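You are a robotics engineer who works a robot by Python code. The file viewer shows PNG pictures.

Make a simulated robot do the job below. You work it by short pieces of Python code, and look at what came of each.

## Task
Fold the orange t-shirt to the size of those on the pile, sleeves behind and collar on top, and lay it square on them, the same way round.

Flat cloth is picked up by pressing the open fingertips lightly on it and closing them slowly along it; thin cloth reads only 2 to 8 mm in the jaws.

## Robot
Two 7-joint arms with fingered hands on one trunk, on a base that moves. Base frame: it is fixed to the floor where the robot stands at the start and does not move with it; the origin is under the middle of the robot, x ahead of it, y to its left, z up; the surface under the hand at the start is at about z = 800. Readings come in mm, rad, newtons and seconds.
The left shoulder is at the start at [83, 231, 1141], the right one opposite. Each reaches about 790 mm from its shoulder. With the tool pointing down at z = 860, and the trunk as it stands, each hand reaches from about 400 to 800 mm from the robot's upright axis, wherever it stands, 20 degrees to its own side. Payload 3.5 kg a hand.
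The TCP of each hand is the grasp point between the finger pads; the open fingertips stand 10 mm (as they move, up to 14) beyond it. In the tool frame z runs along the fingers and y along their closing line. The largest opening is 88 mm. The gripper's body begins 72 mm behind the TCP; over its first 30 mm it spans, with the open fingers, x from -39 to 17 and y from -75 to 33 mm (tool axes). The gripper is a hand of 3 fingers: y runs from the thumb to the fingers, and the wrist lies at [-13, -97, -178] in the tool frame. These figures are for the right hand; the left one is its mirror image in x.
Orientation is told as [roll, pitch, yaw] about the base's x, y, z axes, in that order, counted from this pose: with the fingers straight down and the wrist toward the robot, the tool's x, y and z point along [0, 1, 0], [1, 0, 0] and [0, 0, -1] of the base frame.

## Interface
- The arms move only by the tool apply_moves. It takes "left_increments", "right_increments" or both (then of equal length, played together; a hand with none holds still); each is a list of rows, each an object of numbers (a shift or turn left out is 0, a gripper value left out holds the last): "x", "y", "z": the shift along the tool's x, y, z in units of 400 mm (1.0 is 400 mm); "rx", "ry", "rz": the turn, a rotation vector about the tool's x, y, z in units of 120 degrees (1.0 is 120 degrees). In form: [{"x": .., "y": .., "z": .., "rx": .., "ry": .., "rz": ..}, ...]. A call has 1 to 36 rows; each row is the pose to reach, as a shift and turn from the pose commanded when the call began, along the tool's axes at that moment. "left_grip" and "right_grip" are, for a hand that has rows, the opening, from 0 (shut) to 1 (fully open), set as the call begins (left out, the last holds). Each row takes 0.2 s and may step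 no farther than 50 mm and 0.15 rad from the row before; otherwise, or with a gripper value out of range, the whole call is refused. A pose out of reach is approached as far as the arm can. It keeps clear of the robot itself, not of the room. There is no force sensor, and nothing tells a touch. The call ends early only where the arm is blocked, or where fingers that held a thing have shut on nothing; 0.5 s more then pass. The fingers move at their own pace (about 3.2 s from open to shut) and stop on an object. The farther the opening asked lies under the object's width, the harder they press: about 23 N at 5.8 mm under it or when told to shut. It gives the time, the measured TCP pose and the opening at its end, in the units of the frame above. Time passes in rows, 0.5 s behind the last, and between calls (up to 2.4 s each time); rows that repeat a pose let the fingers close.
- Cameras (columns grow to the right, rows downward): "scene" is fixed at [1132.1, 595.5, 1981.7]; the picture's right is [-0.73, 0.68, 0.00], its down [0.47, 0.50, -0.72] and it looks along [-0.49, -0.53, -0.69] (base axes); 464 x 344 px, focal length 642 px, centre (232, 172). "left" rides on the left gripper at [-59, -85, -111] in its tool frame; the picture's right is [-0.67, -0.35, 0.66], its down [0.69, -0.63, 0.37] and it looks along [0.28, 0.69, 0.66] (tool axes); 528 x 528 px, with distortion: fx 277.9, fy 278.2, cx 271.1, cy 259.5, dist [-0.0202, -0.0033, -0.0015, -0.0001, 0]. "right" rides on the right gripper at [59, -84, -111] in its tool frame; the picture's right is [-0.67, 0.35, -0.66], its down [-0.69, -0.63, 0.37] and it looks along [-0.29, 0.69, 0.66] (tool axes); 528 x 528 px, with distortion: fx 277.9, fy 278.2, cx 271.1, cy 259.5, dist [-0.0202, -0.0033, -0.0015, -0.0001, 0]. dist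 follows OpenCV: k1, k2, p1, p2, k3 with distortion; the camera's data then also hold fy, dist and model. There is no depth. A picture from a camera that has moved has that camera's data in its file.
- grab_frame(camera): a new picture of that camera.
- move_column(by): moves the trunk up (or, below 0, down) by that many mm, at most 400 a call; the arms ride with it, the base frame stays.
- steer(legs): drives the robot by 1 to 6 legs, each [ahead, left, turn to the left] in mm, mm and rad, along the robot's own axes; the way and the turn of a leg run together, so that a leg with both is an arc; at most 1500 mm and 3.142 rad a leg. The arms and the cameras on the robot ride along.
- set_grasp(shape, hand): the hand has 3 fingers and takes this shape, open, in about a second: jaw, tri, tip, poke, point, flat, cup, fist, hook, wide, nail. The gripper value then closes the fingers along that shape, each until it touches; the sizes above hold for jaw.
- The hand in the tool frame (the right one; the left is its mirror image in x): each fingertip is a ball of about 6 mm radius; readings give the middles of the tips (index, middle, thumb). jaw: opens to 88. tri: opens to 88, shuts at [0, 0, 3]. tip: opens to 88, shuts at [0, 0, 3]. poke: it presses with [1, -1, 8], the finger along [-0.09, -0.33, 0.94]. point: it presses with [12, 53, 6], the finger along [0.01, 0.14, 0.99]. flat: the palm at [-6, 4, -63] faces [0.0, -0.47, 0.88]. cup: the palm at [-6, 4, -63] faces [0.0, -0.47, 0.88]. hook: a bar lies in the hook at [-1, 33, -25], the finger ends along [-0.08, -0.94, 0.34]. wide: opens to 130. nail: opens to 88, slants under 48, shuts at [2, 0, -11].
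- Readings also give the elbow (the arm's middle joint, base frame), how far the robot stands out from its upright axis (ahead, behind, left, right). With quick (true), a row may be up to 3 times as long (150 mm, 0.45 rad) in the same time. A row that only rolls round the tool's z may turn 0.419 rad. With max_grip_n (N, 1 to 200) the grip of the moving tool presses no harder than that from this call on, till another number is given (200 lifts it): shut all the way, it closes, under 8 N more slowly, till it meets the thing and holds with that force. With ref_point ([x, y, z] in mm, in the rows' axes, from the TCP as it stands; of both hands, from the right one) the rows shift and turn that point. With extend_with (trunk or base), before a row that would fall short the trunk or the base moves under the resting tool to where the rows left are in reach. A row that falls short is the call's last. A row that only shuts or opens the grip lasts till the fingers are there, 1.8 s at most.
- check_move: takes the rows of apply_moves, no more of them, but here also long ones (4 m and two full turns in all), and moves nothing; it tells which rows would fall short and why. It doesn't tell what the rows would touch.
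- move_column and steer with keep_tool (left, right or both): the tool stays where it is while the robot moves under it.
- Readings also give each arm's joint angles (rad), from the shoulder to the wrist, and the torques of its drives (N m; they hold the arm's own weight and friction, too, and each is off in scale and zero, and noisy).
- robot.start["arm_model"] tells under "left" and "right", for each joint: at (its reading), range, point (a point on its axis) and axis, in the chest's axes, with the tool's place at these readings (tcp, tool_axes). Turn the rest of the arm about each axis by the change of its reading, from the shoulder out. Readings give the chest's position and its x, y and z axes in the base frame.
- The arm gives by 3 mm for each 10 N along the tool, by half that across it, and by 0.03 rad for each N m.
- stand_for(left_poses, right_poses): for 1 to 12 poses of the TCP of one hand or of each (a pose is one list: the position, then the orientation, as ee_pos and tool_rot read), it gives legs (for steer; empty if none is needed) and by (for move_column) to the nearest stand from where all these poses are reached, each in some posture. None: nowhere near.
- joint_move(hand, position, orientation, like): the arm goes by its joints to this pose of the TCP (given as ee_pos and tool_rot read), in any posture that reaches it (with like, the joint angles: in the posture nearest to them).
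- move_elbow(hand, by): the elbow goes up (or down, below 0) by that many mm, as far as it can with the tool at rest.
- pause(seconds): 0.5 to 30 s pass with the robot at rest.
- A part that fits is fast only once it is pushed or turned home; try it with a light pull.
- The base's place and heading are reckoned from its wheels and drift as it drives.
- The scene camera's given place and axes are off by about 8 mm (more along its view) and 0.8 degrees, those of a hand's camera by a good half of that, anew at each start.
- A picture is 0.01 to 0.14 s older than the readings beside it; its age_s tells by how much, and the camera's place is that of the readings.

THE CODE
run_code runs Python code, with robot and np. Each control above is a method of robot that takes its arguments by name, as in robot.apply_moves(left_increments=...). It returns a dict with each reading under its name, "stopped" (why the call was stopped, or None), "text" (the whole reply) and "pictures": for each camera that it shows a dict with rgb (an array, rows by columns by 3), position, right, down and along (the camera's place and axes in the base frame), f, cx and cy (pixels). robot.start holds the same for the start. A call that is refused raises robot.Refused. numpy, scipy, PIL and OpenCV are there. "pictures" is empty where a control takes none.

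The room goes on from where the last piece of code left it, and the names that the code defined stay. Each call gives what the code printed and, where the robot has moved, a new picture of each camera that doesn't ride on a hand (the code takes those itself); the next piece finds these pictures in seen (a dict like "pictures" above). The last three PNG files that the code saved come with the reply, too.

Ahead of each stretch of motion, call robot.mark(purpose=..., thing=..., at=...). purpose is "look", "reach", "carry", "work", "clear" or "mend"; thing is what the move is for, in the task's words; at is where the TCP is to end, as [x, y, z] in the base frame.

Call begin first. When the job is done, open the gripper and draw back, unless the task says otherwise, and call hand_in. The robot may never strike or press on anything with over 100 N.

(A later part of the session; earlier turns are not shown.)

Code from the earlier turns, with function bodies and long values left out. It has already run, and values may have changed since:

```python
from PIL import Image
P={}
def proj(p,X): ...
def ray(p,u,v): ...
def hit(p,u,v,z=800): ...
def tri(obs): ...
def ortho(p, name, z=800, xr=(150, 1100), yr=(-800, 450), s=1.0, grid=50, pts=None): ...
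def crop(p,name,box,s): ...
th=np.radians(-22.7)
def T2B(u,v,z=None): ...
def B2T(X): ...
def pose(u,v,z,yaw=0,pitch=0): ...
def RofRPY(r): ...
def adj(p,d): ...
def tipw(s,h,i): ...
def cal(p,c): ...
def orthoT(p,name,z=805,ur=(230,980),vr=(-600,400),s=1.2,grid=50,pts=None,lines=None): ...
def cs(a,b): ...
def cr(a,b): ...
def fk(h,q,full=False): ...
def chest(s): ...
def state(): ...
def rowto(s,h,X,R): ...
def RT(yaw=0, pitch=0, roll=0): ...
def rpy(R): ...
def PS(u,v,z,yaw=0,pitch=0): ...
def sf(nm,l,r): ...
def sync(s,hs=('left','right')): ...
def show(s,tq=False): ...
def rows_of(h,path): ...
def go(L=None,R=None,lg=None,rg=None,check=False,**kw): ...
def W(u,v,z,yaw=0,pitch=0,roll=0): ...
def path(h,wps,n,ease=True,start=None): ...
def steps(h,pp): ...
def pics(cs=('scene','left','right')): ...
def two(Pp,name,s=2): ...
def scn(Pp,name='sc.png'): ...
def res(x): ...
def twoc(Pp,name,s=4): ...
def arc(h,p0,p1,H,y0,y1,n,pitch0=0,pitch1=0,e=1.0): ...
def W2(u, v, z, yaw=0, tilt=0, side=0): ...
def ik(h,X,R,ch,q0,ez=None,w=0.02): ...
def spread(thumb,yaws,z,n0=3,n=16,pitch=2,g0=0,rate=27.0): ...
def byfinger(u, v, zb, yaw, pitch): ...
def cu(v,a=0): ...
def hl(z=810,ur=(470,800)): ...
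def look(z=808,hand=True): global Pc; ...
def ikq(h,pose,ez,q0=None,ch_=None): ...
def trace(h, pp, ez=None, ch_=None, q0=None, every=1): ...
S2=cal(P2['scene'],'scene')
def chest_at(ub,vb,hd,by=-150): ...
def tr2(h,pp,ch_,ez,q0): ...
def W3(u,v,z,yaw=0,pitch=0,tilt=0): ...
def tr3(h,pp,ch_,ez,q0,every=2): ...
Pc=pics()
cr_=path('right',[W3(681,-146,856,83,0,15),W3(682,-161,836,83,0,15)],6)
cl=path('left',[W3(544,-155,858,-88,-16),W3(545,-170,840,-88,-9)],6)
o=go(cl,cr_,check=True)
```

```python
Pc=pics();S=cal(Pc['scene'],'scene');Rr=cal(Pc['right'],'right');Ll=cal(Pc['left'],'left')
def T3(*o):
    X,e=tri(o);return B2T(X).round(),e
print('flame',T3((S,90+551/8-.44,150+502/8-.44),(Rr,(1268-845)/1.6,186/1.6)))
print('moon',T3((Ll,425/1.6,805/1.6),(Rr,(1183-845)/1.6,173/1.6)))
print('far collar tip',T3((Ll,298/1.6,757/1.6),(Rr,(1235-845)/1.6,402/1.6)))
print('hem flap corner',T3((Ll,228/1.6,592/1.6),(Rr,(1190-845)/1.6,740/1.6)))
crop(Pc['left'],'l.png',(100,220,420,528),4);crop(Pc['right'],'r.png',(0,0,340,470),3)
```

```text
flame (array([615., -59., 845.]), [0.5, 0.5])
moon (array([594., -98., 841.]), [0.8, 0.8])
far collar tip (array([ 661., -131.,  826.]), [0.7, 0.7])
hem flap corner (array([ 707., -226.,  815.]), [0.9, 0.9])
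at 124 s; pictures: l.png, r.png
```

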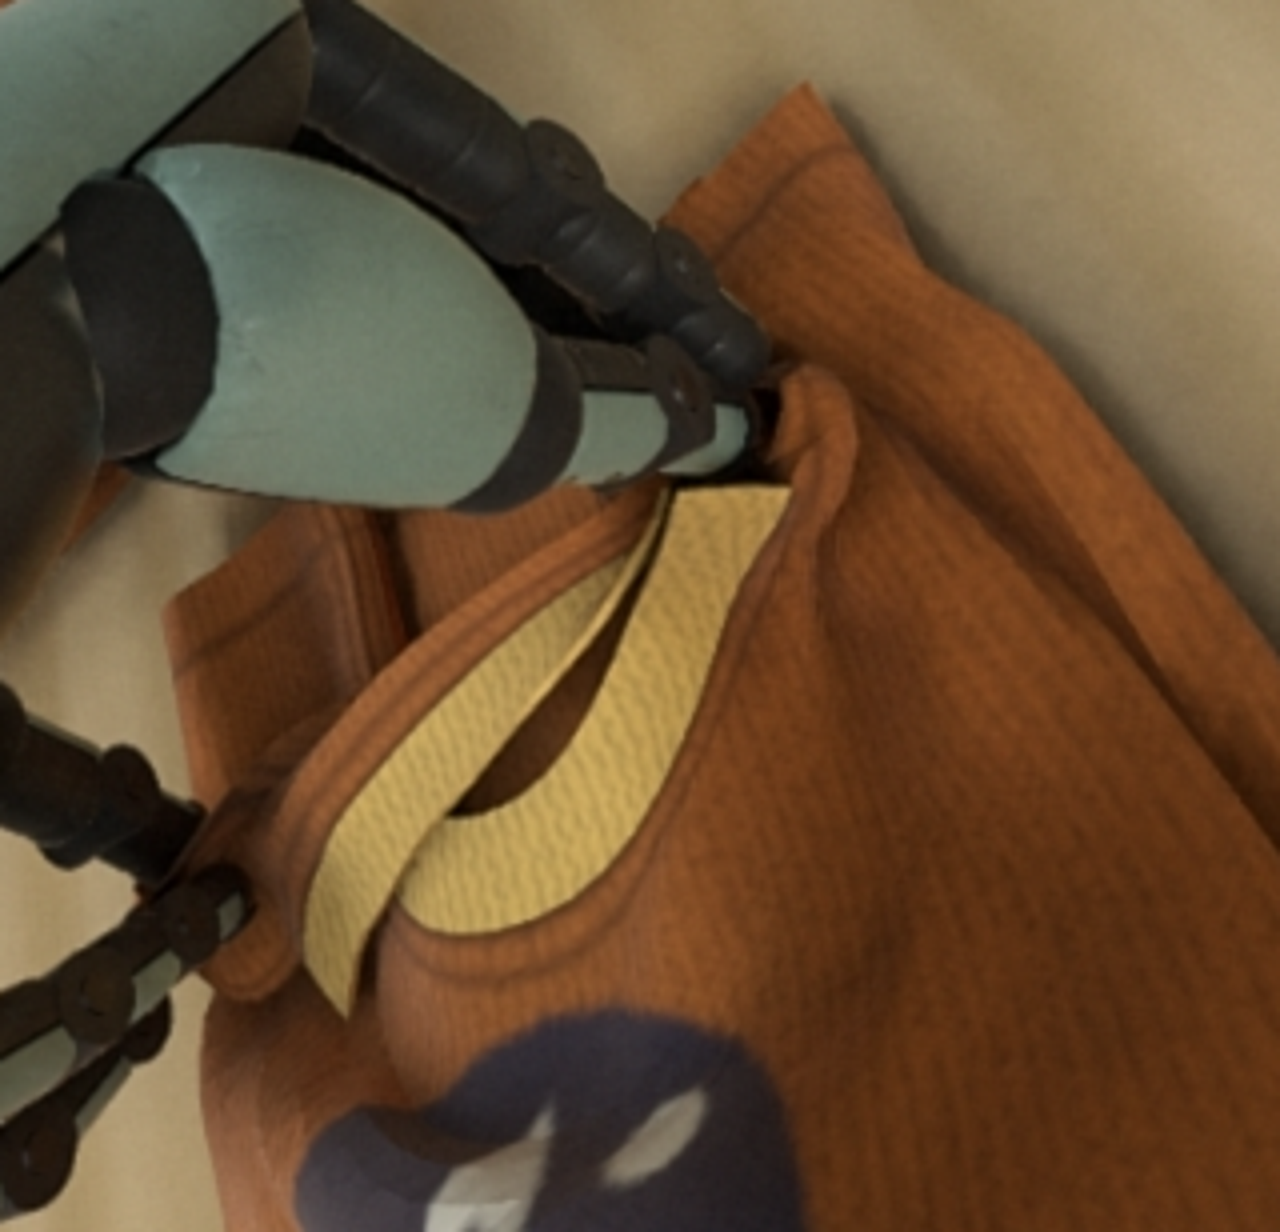

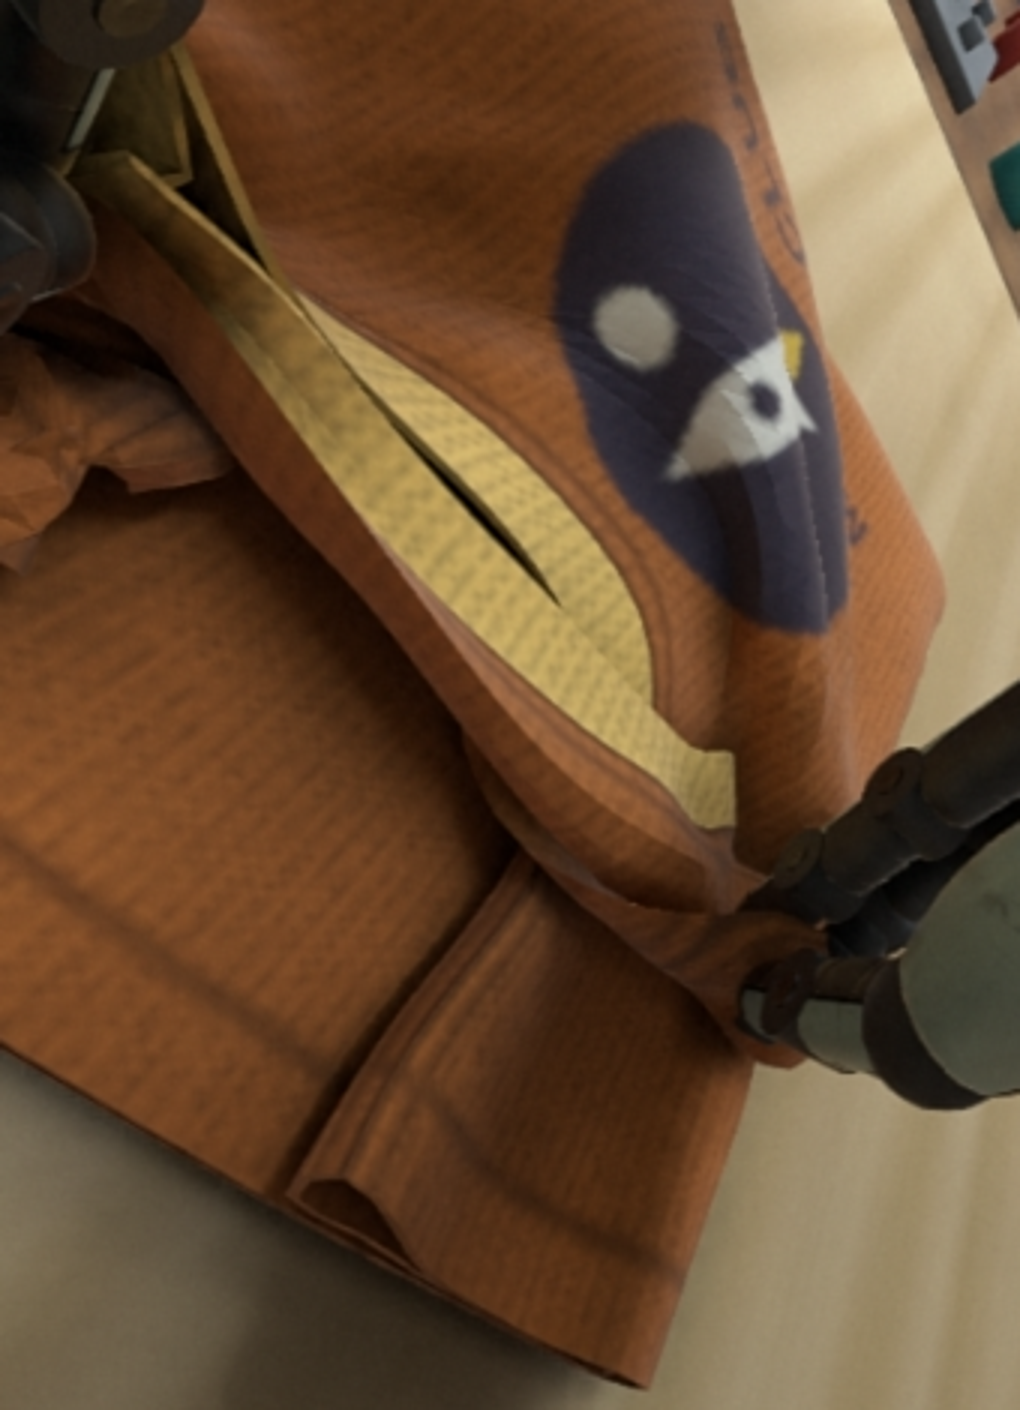

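```python
cl=path('left',[W3(545,-166,840,-88,-4),W3(544,-162,835,-88,4)],6,ease=False)
cr_=path('right',[W3(680,-156,836,83,-4,10),W3(677,-150,832,84,-10,6)],6,ease=False)
cl+=path('left',[W3(543,-200,831,-88,8),W3(543,-238,827,-88,8),W3(540,-246,862,-88,6)],10,start=cl[-1])
cr_+=path('right',[W3(676,-190,828,85,-14,4),W3(676,-226,826,85,-16,4),W3(674,-230,868,85,-14,4)],10,start=cr_[-1])
print(steps('left',cl),steps('right',cr_));trace('left',cl,every=3);trace('right',cr_,every=3)
o=go(cl,cr_,check=True)
if 'every row' in o['text']:
    robot.mark(purpose='work',thing='orange t-shirt, let go and brush the collar flat',at=list(cl[-1][0]))
    s=go(cl,cr_,lg=0.3,rg=0.3);show(s);look(z=815);crop(Pc['scene'],'c1.png',(90,150,230,275),8)
```

```text
(np.float64(16.6), 0.038) (np.float64(18.2), 0.042)
left max err 0 least margin 0.52 joint 2 row 15 elbow v 148.0 227.0 z 992.0 end q [ 2.2   0.12 -1.2   1.1   2.01 -1.11  0.21]
right max err 0 least margin 0.36 joint 5 row 15 elbow v -419.0 -392.0 z 971.0 end q [ 1.69  1.3  -0.83  1.46  2.5  -1.93 -0.24]
check: every row is in reach
t 128.1 stopped None
left T [ 540.6 -245.2  862.2] rpy [ -0.3  -5.8 -88.1] err [0.6 0.8 0.2] gap 26.5 elbow [491. 147. 972.] q [2.131, 0.105, -1.061, 1.136, 1.906, -1.229, 0.279]
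right T [ 674.3 -229.3  867.1] rpy [-4.1 13.9 83.9] err [ 0.3  0.7 -0.9] gap 27.3 elbow [ 415. -411. 1007.] q [1.909, 1.379, -1.155, 1.499, 2.555, -1.756, -0.353]
base [55.6 44. ] 0.1 chest [161.  43. 945.] 25.0 out [660.0, 260.0, 310.0, 520.0] [-49.0, 405.0]
at 128 s; pictures: scene, o1.png, h2.png, c1.png
```

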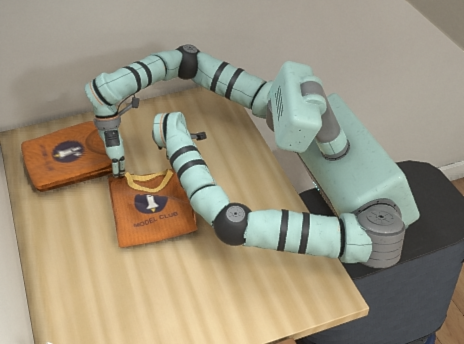

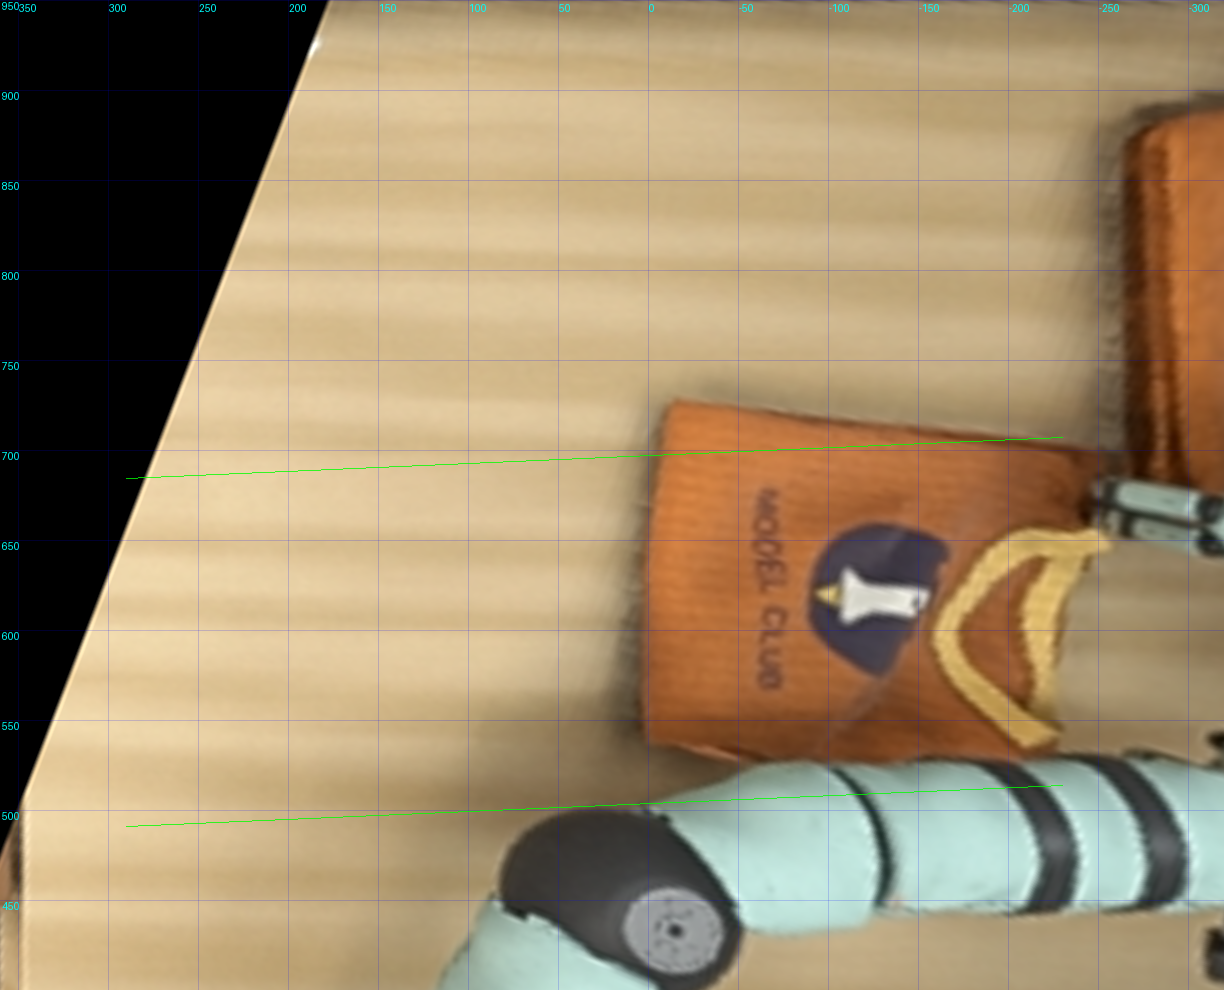

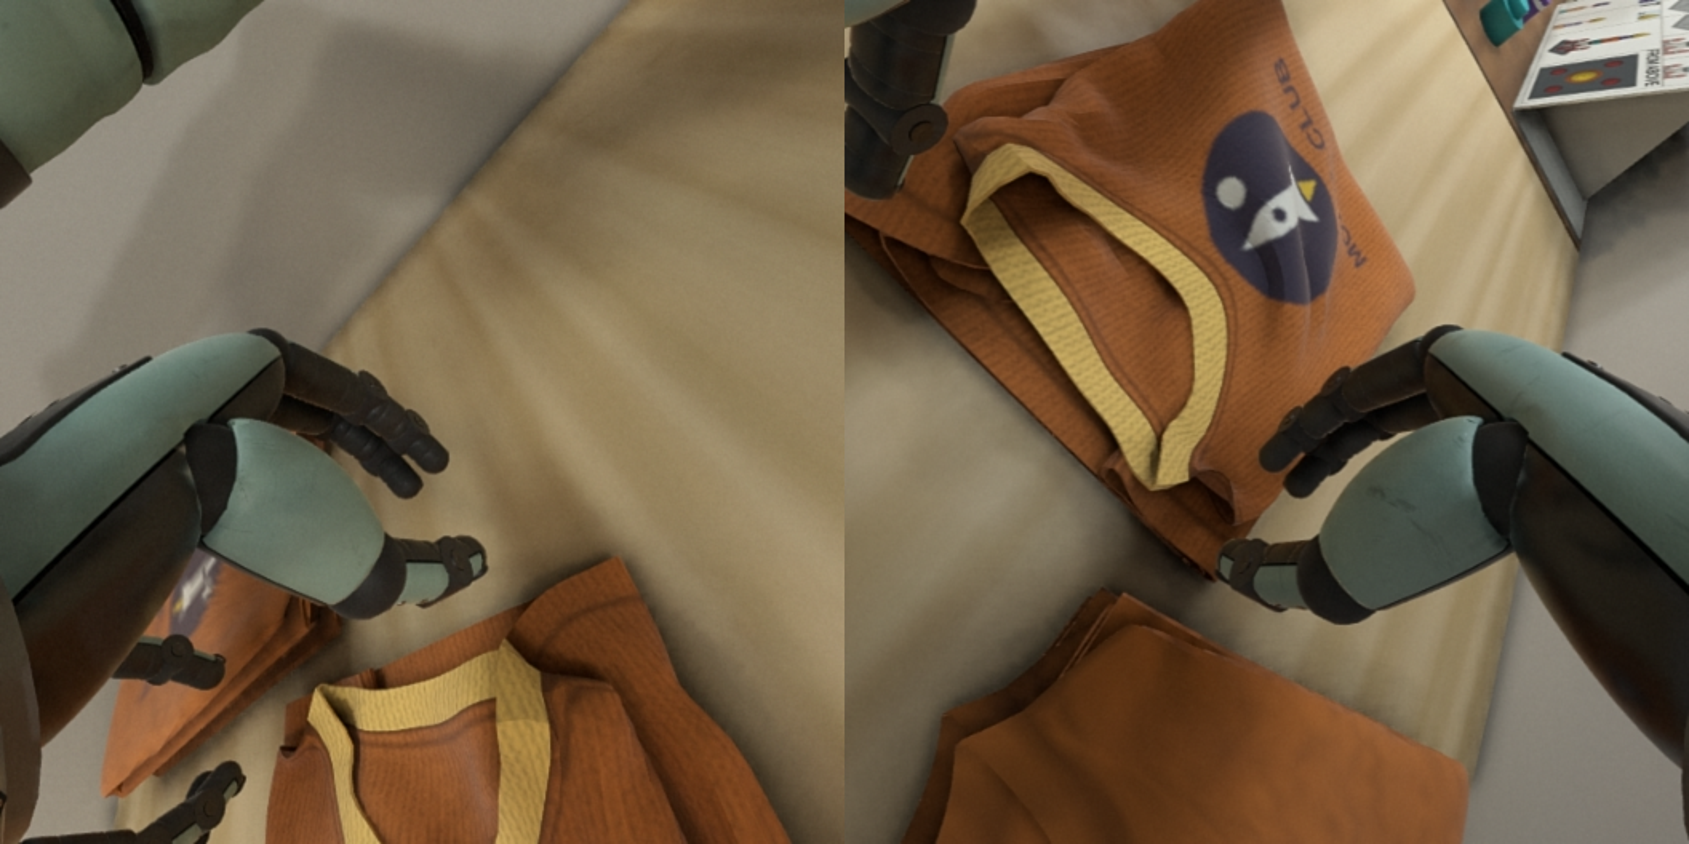

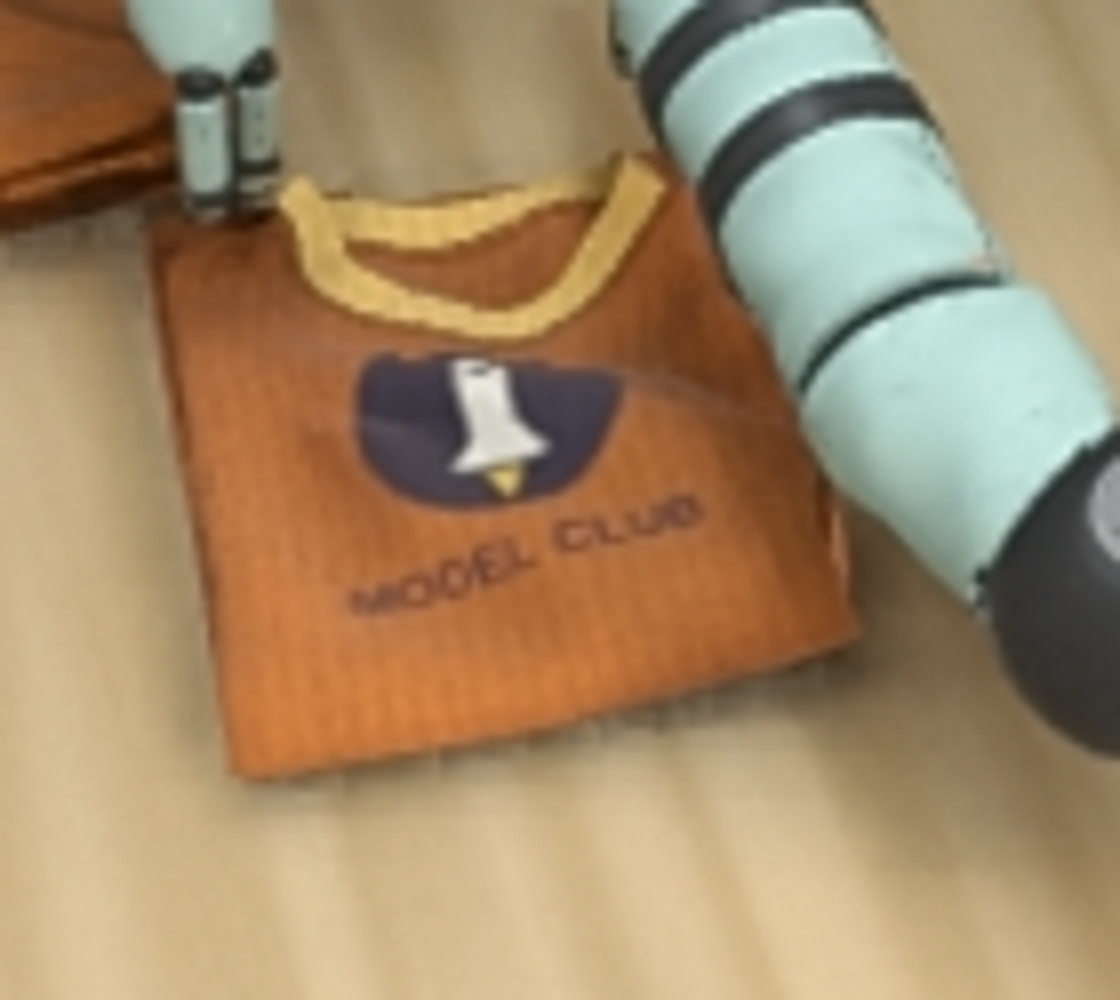

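```python
Pc=pics();S=cal(Pc['scene'],'scene');Rr=cal(Pc['right'],'right');Ll=cal(Pc['left'],'left')
def sc_(a,b): return (S,90+a/8-.44,150+b/8-.44)
def r_(a,b): return (Rr,(a-845)/1.6,b/1.6)
def l_(a,b): return (Ll,a/1.6,b/1.6)
print('flame',T3(sc_(508,482),r_(1305,188)))
print('far fold corner',T3(sc_(238,775),r_(1415,300)))
print('far collar tip',T3(sc_(300,178),r_(1155,490),l_(320,684)))
print('near collar tip',T3(sc_(630,156),r_(962,222),l_(505,640)))
print('front neck',T3(sc_(512,338),r_(1222,275)))
print('hem near',B2T(hit(Ll,620/1.6,557/1.6,808)).round(),'hem far',B2T(hit(Rr,(1213-845)/1.6,582/1.6,805)).round(), 'hem mid',B2T(hit(Rr,(1000-845)/1.6,385/1.6,804)).round())
print('near fold corner',B2T(hit(S,*sc_(858,636)[1:],815)).round())
a=orthoT(Rr,None,z=812,ur=(490,760),vr=(-300,30),s=2.4,grid=20);b=orthoT(Ll,None,z=812,ur=(490,760),vr=(-300,30),s=2.4,grid=20)
Image.fromarray(np.hstack([np.array(a),np.array(b)])).save('o2.png')
```

```text
flame (array([624., -76., 840.]), [0.2, 0.2])
far fold corner (array([731., -19., 812.]), [5.5, 5.5])
far collar tip (array([ 651., -238.,  832.]), [1.5, 1.6, 1.2])
near collar tip (array([ 550., -207.,  834.]), [3.2, 2.2, 2.7])
front neck (array([ 613., -145.,  831.]), [8.7, 8.7])
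hem near [ 512. -219.  808.] hem far [ 707. -251.  805.] hem mid [ 589. -236.  804.]
near fold corner [538.   1. 815.]
at 128 s; pictures: o2.png
```

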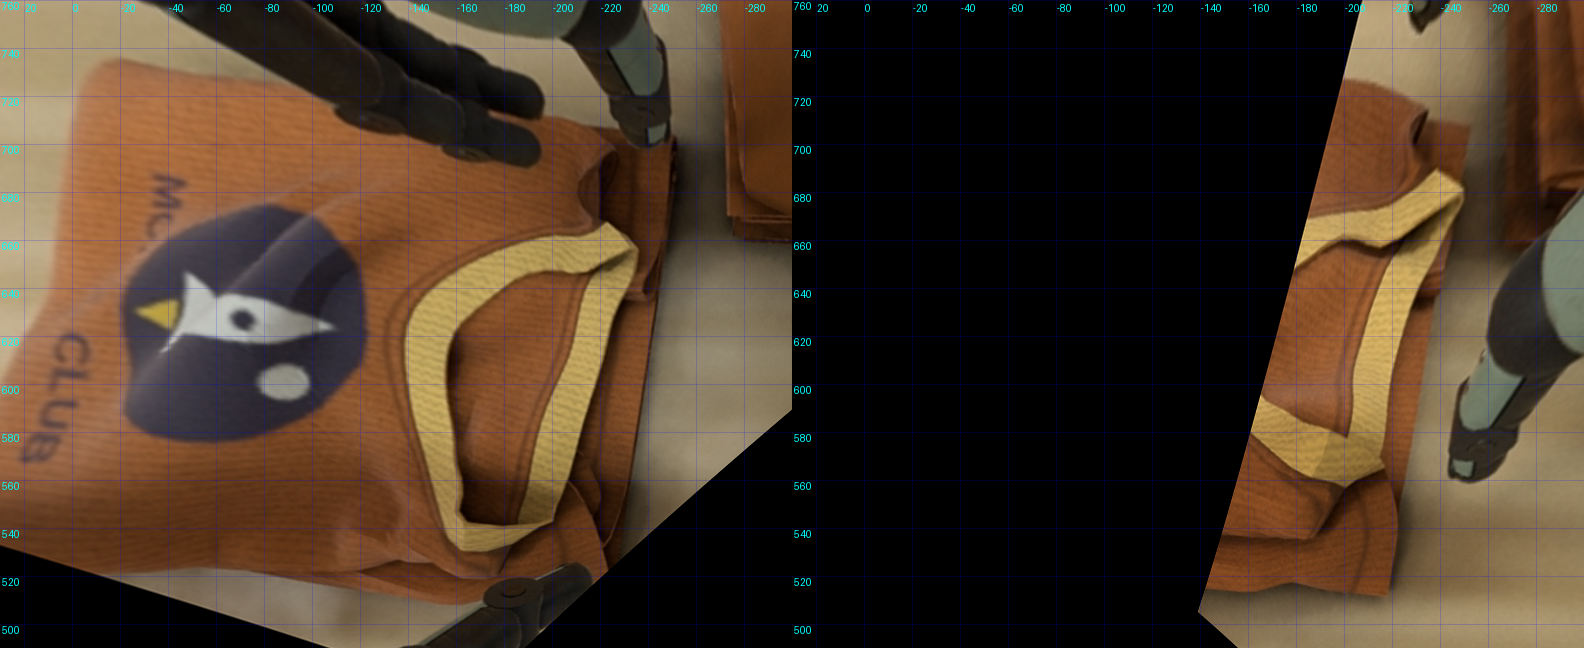

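```python
qL0=[2.0,0.9,-1.3,1.3,1.6,-1.4,1.2];qR0=[2.1,1.2,-1.6,1.5,1.6,-1.2,1.2]
for b in [(55,44,0),(50,20,-15),(50,0,-15),(45,20,-20),(58,-20,-10),(42,40,-25)]:
    c_=chest_at(*b);print(b)
    for h,q0,pp in (('left',qL0,[W(570,-30,812,0),W(700,-30,1040,-5,25),W(865,-287,1020,-22,48),W(800,-290,935,-15,35),W(728,-293,865,-10,15)]),('right',qR0,[W(570,-168,812,0),W(700,-168,1040,0,25),W(872,-425,1020,-8,45),W(807,-428,935,-5,35),W(735,-431,865,-5,15)])):
        q,o=tr2(h,pp,c_,1050,q0);print('  ',h[0],[(e,m,j,el[1]) for e,m,j,el in o])
```

```text
(55, 44, 0)
   l [(0.0, 0.56, 7, 262), (0.0, 0.7, 1, 260), (88.9, 0.03, 3, 71), (67.4, 0.03, 3, 51), (63.5, 0.07, 3, 38)]
   r [(0.0, 0.08, 4, -436), (0.0, 0.58, 4, -407), (0.0, 0.72, 1, -413), (0.0, 0.53, 3, -445), (0.0, 0.34, 3, -456)]
(50, 20, -15)
   l [(0.0, 0.26, 4, 253), (0.0, 0.66, 6, 262), (8.8, 0.03, 3, 9), (0.0, 0.51, 1, 17), (0.0, 0.48, 1, 1)]
   r [(0.0, 0.38, 4, -437), (0.0, 0.76, 1, -400), (0.0, 0.68, 4, -392), (0.0, 0.71, 1, -455), (0.0, 0.71, 3, -477)]
(50, 0, -15)
   l [(0.0, 0.2, 4, 255), (0.0, 0.62, 4, 262), (0.0, 0.51, 4, 15), (0.0, 0.57, 1, 29), (0.0, 0.54, 1, 12)]
   r [(0.0, 0.4, 4, -443), (0.0, 0.76, 1, -406), (0.0, 0.69, 1, -413), (0.0, 0.71, 1, -473), (0.0, 0.72, 1, -495)]
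(45, 20, -20)
   l [(0.0, 0.17, 4, 252), (0.0, 0.59, 4, 262), (0.0, 0.59, 1, 32), (0.0, 0.6, 1, 35), (0.0, 0.57, 1, 16)]
   r [(0.0, 0.5, 4, -430), (0.0, 0.74, 1, -388), (8.9, 0.03, 5, -346), (0.0, 0.66, 3, -434), (0.0, 0.7, 3, -463)]
(58, -20, -10)
   l [(0.0, 0.22, 4, 257), (0.0, 0.64, 4, 262), (1.1, 0.03, 3, -6), (0.0, 0.54, 1, 24), (0.0, 0.51, 1, 8)]
   r [(0.0, 0.29, 4, -453), (0.0, 0.77, 1, -421), (0.0, 0.73, 1, -460), (0.0, 0.72, 1, -503), (0.0, 0.71, 1, -521)]
(42, 40, -25)
   l [(0.0, 0.14, 4, 248), (0.0, 0.56, 4, 261), (0.0, 0.63, 1, 43), (0.0, 0.62, 1, 40), (0.0, 0.6, 1, 20)]
   r [(0.0, 0.61, 4, -414), (0.0, 0.71, 1, -366), (36.1, 0.03, 5, -332), (0.0, 0.13, 5, -374), (0.0, 0.58, 3, -422)]
at 128 s; pictures: none, as the robot has not moved
```

```python
def camfrom(h,X,R):
    p0=P[h];R0_=RofRPY(robot.start[h+'_tool_rot']);X0=np.array(robot.start[h+'_ee_pos'])
    q=dict(p0);M=R@R0_.T
    q['position']=X+M@(np.array(p0['position'])-X0)
    for k in ('right','down','along'): q[k]=M@np.array(p0[k])
    return cal(q,h)
def inchest(o,d,c_):
    return c_[1].T@(o-c_[0]),c_[1].T@d
cA=chest_at(22.7,43.9,0,-150)
cam=camfrom('left',T2B(525.3,130.4,878.8),RofRPY([np.radians(-25),0,th+np.radians(-89.9)]))
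for nm,uv in [('front edge top',(738,25)),('front edge low',(762,130)),('corner',(783,167)),('bottom edge',(843,182))]:
    o,d=inchest(*ray(cam,uv[0]/1.6,uv[1]/1.6),cA)
    print(nm,[(o+d*(x-o[0])/d[0]).round().astype(int).tolist() for x in (70,90,110,130)])
c0_=chest_at(22.7,43.9,0,0)
for nm,uv in [('bottom left corner',(1203,574)),('screen bottom left',(1166,488)),('screen top right',(1043,224)),('right silhouette low',(1037,362))]:
    o,d=inchest(*ray(S2,uv[0]/3,uv[1]/3),c0_)
    print(nm,[(o+d*(x-o[0])/d[0]).round().astype(int).tolist() for x in (70,90,110,130)])
```

```text
front edge top [[70, -161, -40], [90, -135, -20], [110, -110, 0], [130, -85, 20]]
front edge low [[70, -160, -141], [90, -135, -113], [110, -110, -86], [130, -84, -58]]
corner [[70, -145, -181], [90, -121, -151], [110, -97, -120], [130, -73, -89]]
bottom edge [[70, -86, -178], [90, -67, -147], [110, -47, -117], [130, -27, -86]]
bottom left corner [[70, 108, -189], [90, 139, -145], [110, 171, -102], [130, 202, -58]]
screen bottom left [[70, 52, -143], [90, 85, -101], [110, 119, -59], [130, 152, -17]]
screen top right [[70, -138, -12], [90, -98, 25], [110, -57, 62], [130, -17, 99]]
right silhouette low [[70, -162, -183], [90, -121, -140], [110, -80, -96], [130, -38, -52]]
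at 128 s; pictures: none, as the robot has not moved
```

```python
ch=chest(s)
pl=path('left',[W(525,-200,905,-80,4),W(520,-60,925,-60,2),W(545,110,920,-30,0)],14);pl+=[pl[-1]]*4
pr=path('right',[W3(680,-215,895,82,-10,3),W3(660,-150,895,76,-3,0),W3(622,-120,865,70),W3(621,-120,809,70)],18)
print(steps('left',pl),steps('right',pr));trace('left',pl,ez=1020,every=3);q=trace('right',pr,ez=980,every=3)
rot=path('right',[W(622,-97,809,57),W(638,-90,809,22),W(650,-100,809,-11)],14,start=pr[-1])
trace('right',rot,ez=980,every=3,q0=q)
o=go(pl+[pl[-1]]*14,pr+rot,check=True)
```

```text
(np.float64(35.3), 0.1) (np.float64(17.9), 0.034)
left max err 0 least margin 0.27 joint 4 row 15 elbow v 161.0 446.0 z 1020.0 end q [ 2.01  1.15 -0.91  2.25  2.03 -1.81  1.64]
right max err 0 least margin 0.31 joint 5 row 3 elbow v -427.0 -400.0 z 980.0 end q [ 1.73  1.42 -1.14  1.93  2.23 -1.13 -0.05]
right max err 0 least margin 0.39 joint 4 row 9 elbow v -425.0 -367.0 z 980.0 end q [ 1.88  1.16 -1.21  2.08  1.67 -1.9   2.16]
check: every row is in reach
at 128 s; pictures: scene
```

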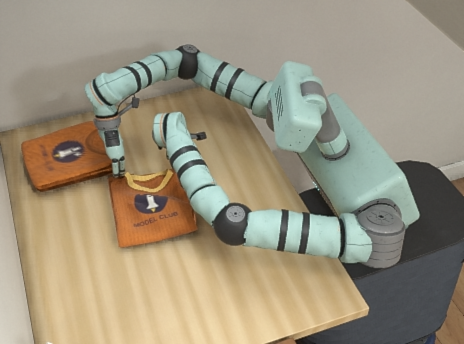

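```python
robot.mark(purpose='reach',thing='folded orange t-shirt, fingertips on its middle',at=list(T2B(621,-120,809)))
s=go(pl,pr,lg=0.37,rg=1.0);show(s,True);look(z=815);crop(Pc['scene'],'c1.png',(90,150,230,275),8)
```

```text
t 132.7 stopped None
left T [545.6 111.1 920. ] rpy [ -0.3   0.2 -30.1] err [0.6 1.1 0. ] gap 32.0 elbow [ 427.  456. 1078.] q [2.299, 1.26, -1.271, 2.248, 1.976, -1.494, 1.511]
   tq [7.31, 1.44, 6.37, -2.45, -0.33, -0.04, 0.03] tips [[-4.9, 22.4, 4.0], [9.1, 22.6, 2.8], [-0.2, -22.6, 2.1]]
right T [ 621.2 -118.7  815.2] rpy [-0.1 -1.6 70.2] err [0.2 1.3 6.2] gap 81.8 elbow [ 399. -428.  983.] q [1.723, 1.426, -1.126, 1.929, 2.241, -1.114, -0.079]
   tq [3.59, 2.1, -0.19, 0.84, -0.44, -1.02, -0.03] tips [[4.7, 48.8, 2.2], [-9.4, 50.2, 2.6], [-0.3, -49.3, 0.4]]
base [55.6 44. ] 0.1 chest [157.  44. 948.] 24.6 out [600.0, 260.0, 470.0, 540.0] [-49.0, 405.0]
at 135 s; pictures: scene, o1.png, h2.png, c1.png
```

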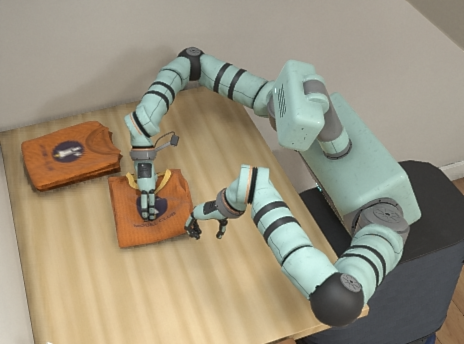

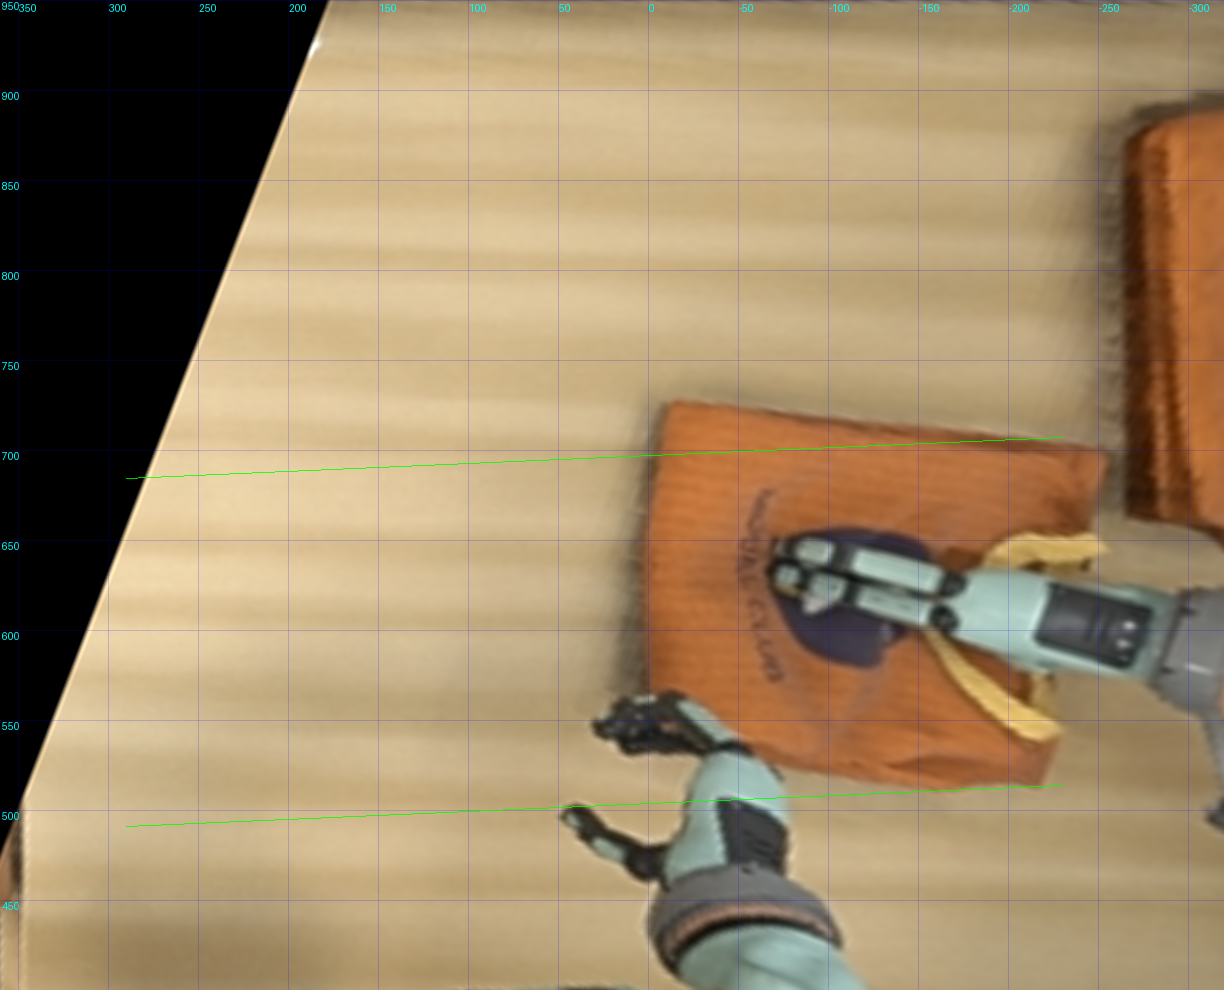

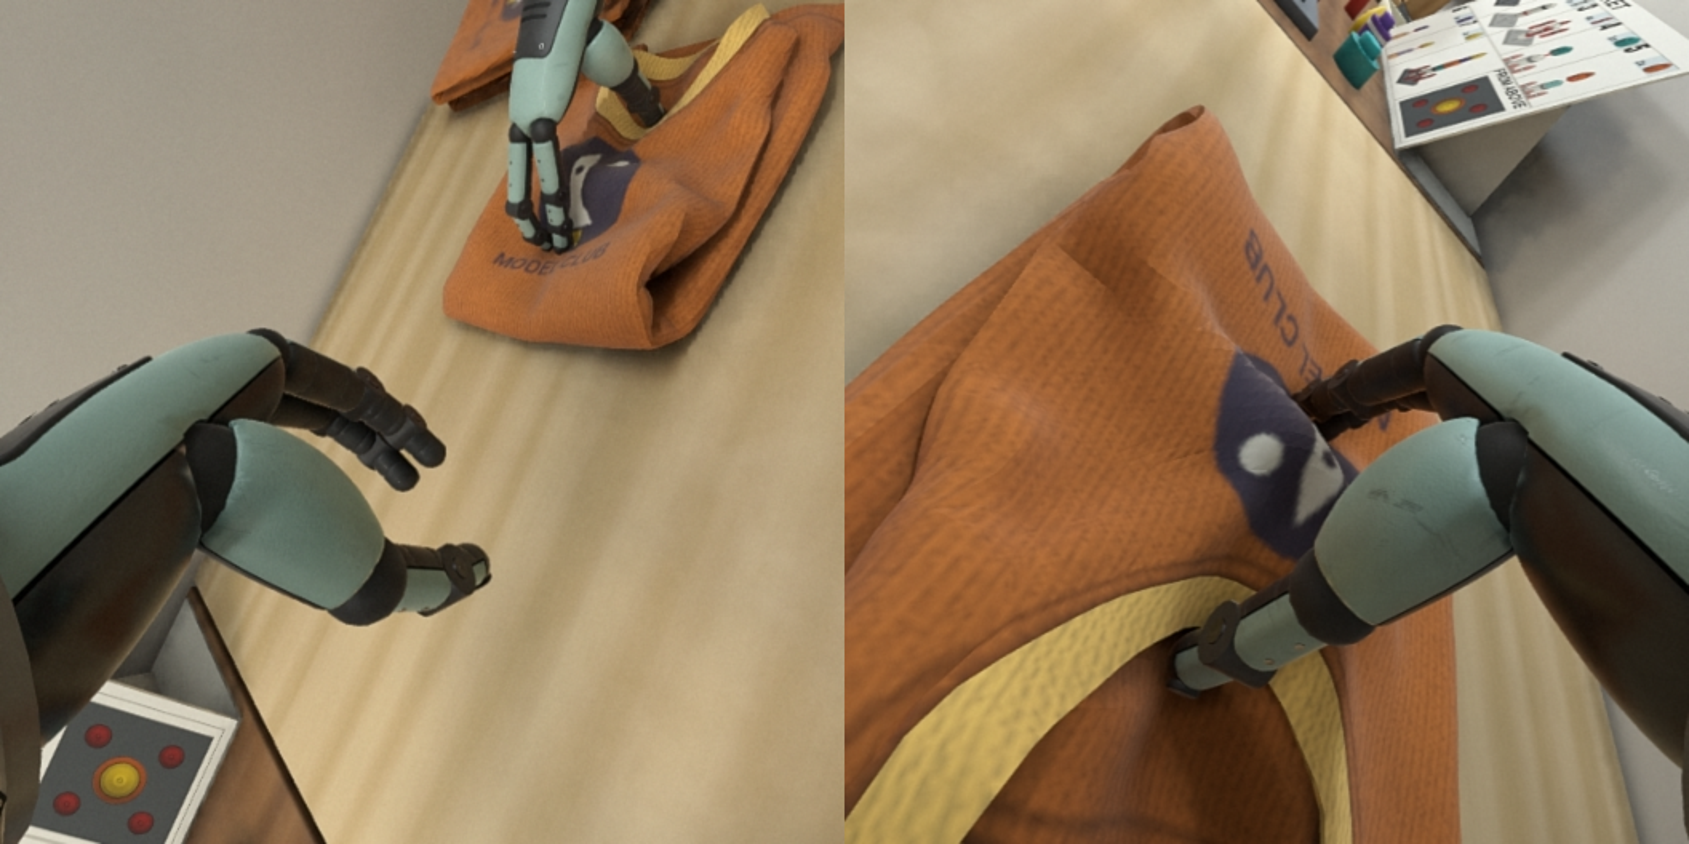

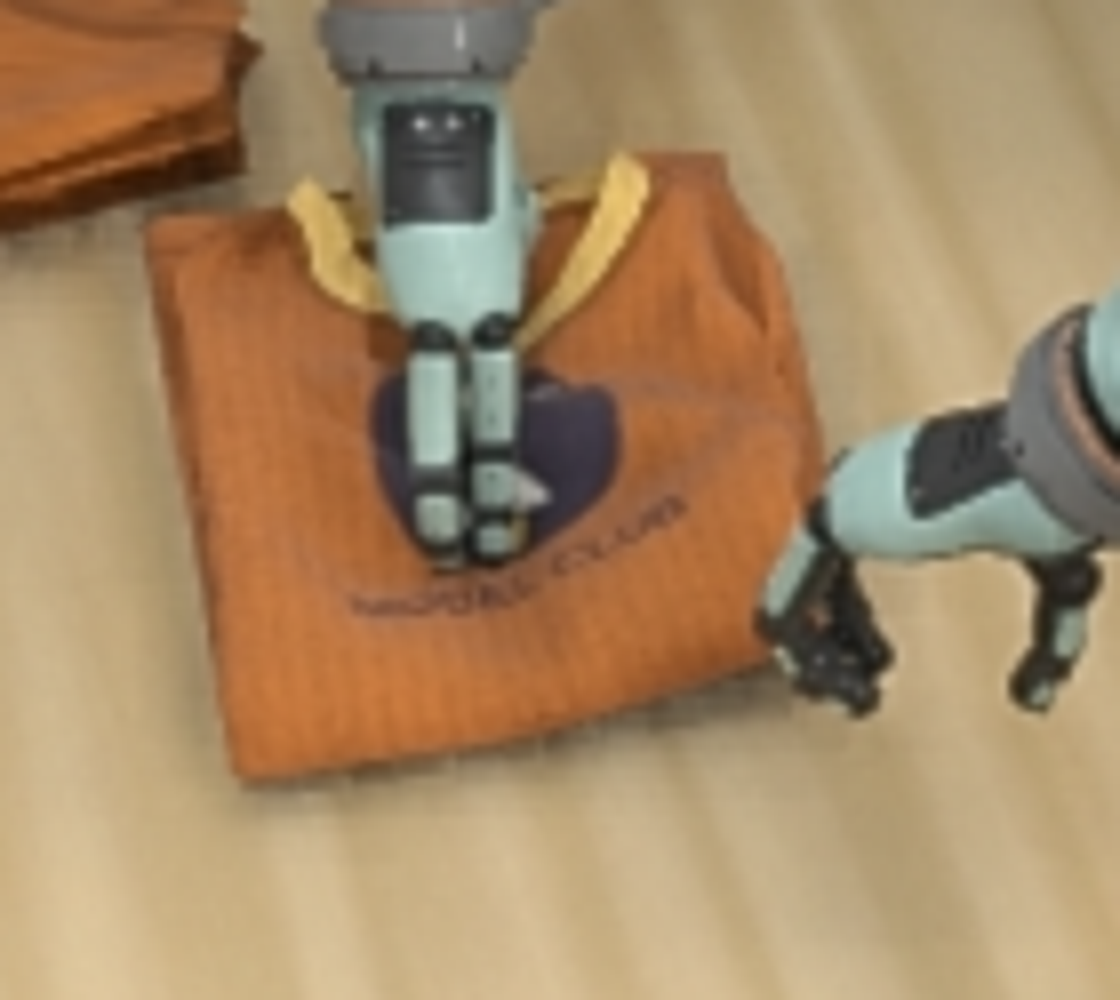

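```python
rot=[W(621,-118,812,70,1.5)]
rot+=path('right',[W(622,-97,812,57,1.5),W(638,-90,812,22,1.5),W(650,-100,812,-11,1.5)],16,start=rot[0])
print(steps('right',rot))
robot.mark(purpose='work',thing='folded orange t-shirt, turn it the same way round as the pile',at=list(T2B(650,-100,812)))
s=go(None,rot);show(s,True)
ln=[]
look(z=818);crop(Pc['scene'],'c1.png',(70,150,230,285),7)
```

```text
(np.float64(7.7), 0.11)
t 139.0 stopped None
left T [546.2 111.6 920.4] rpy [ -0.3   0.2 -30.1] err [1.2 1.6 0.4] gap 32.0 elbow [ 427.  455. 1077.] q [2.316, 1.262, -1.265, 2.246, 1.993, -1.504, 1.517]
   tq [7.78, 1.81, 6.31, -2.34, -0.3, 0.02, -0.05] tips [[-4.9, 22.4, 4.0], [9.1, 22.6, 2.8], [-0.2, -22.6, 2.1]]
right T [650.7 -97.4 815.6] rpy [  0.1  -2.5 -10.6] err [0.7 2.6 3.6] gap 82.0 elbow [ 453. -362. 1027.] q [2.112, 1.199, -1.478, 2.115, 1.623, -1.726, 2.171]
   tq [8.12, 2.17, 1.96, -0.95, 0.75, -0.01, 0.07] tips [[5.1, 51.1, 1.7], [-9.2, 49.3, 3.2], [-0.3, -49.3, 0.4]]
base [55.6 44. ] 0.1 chest [160.  45. 944.] 25.0 out [650.0, 260.0, 470.0, 470.0] [-49.0, 405.0]
at 139 s; pictures: scene, o1.png, h2.png, c1.png
```

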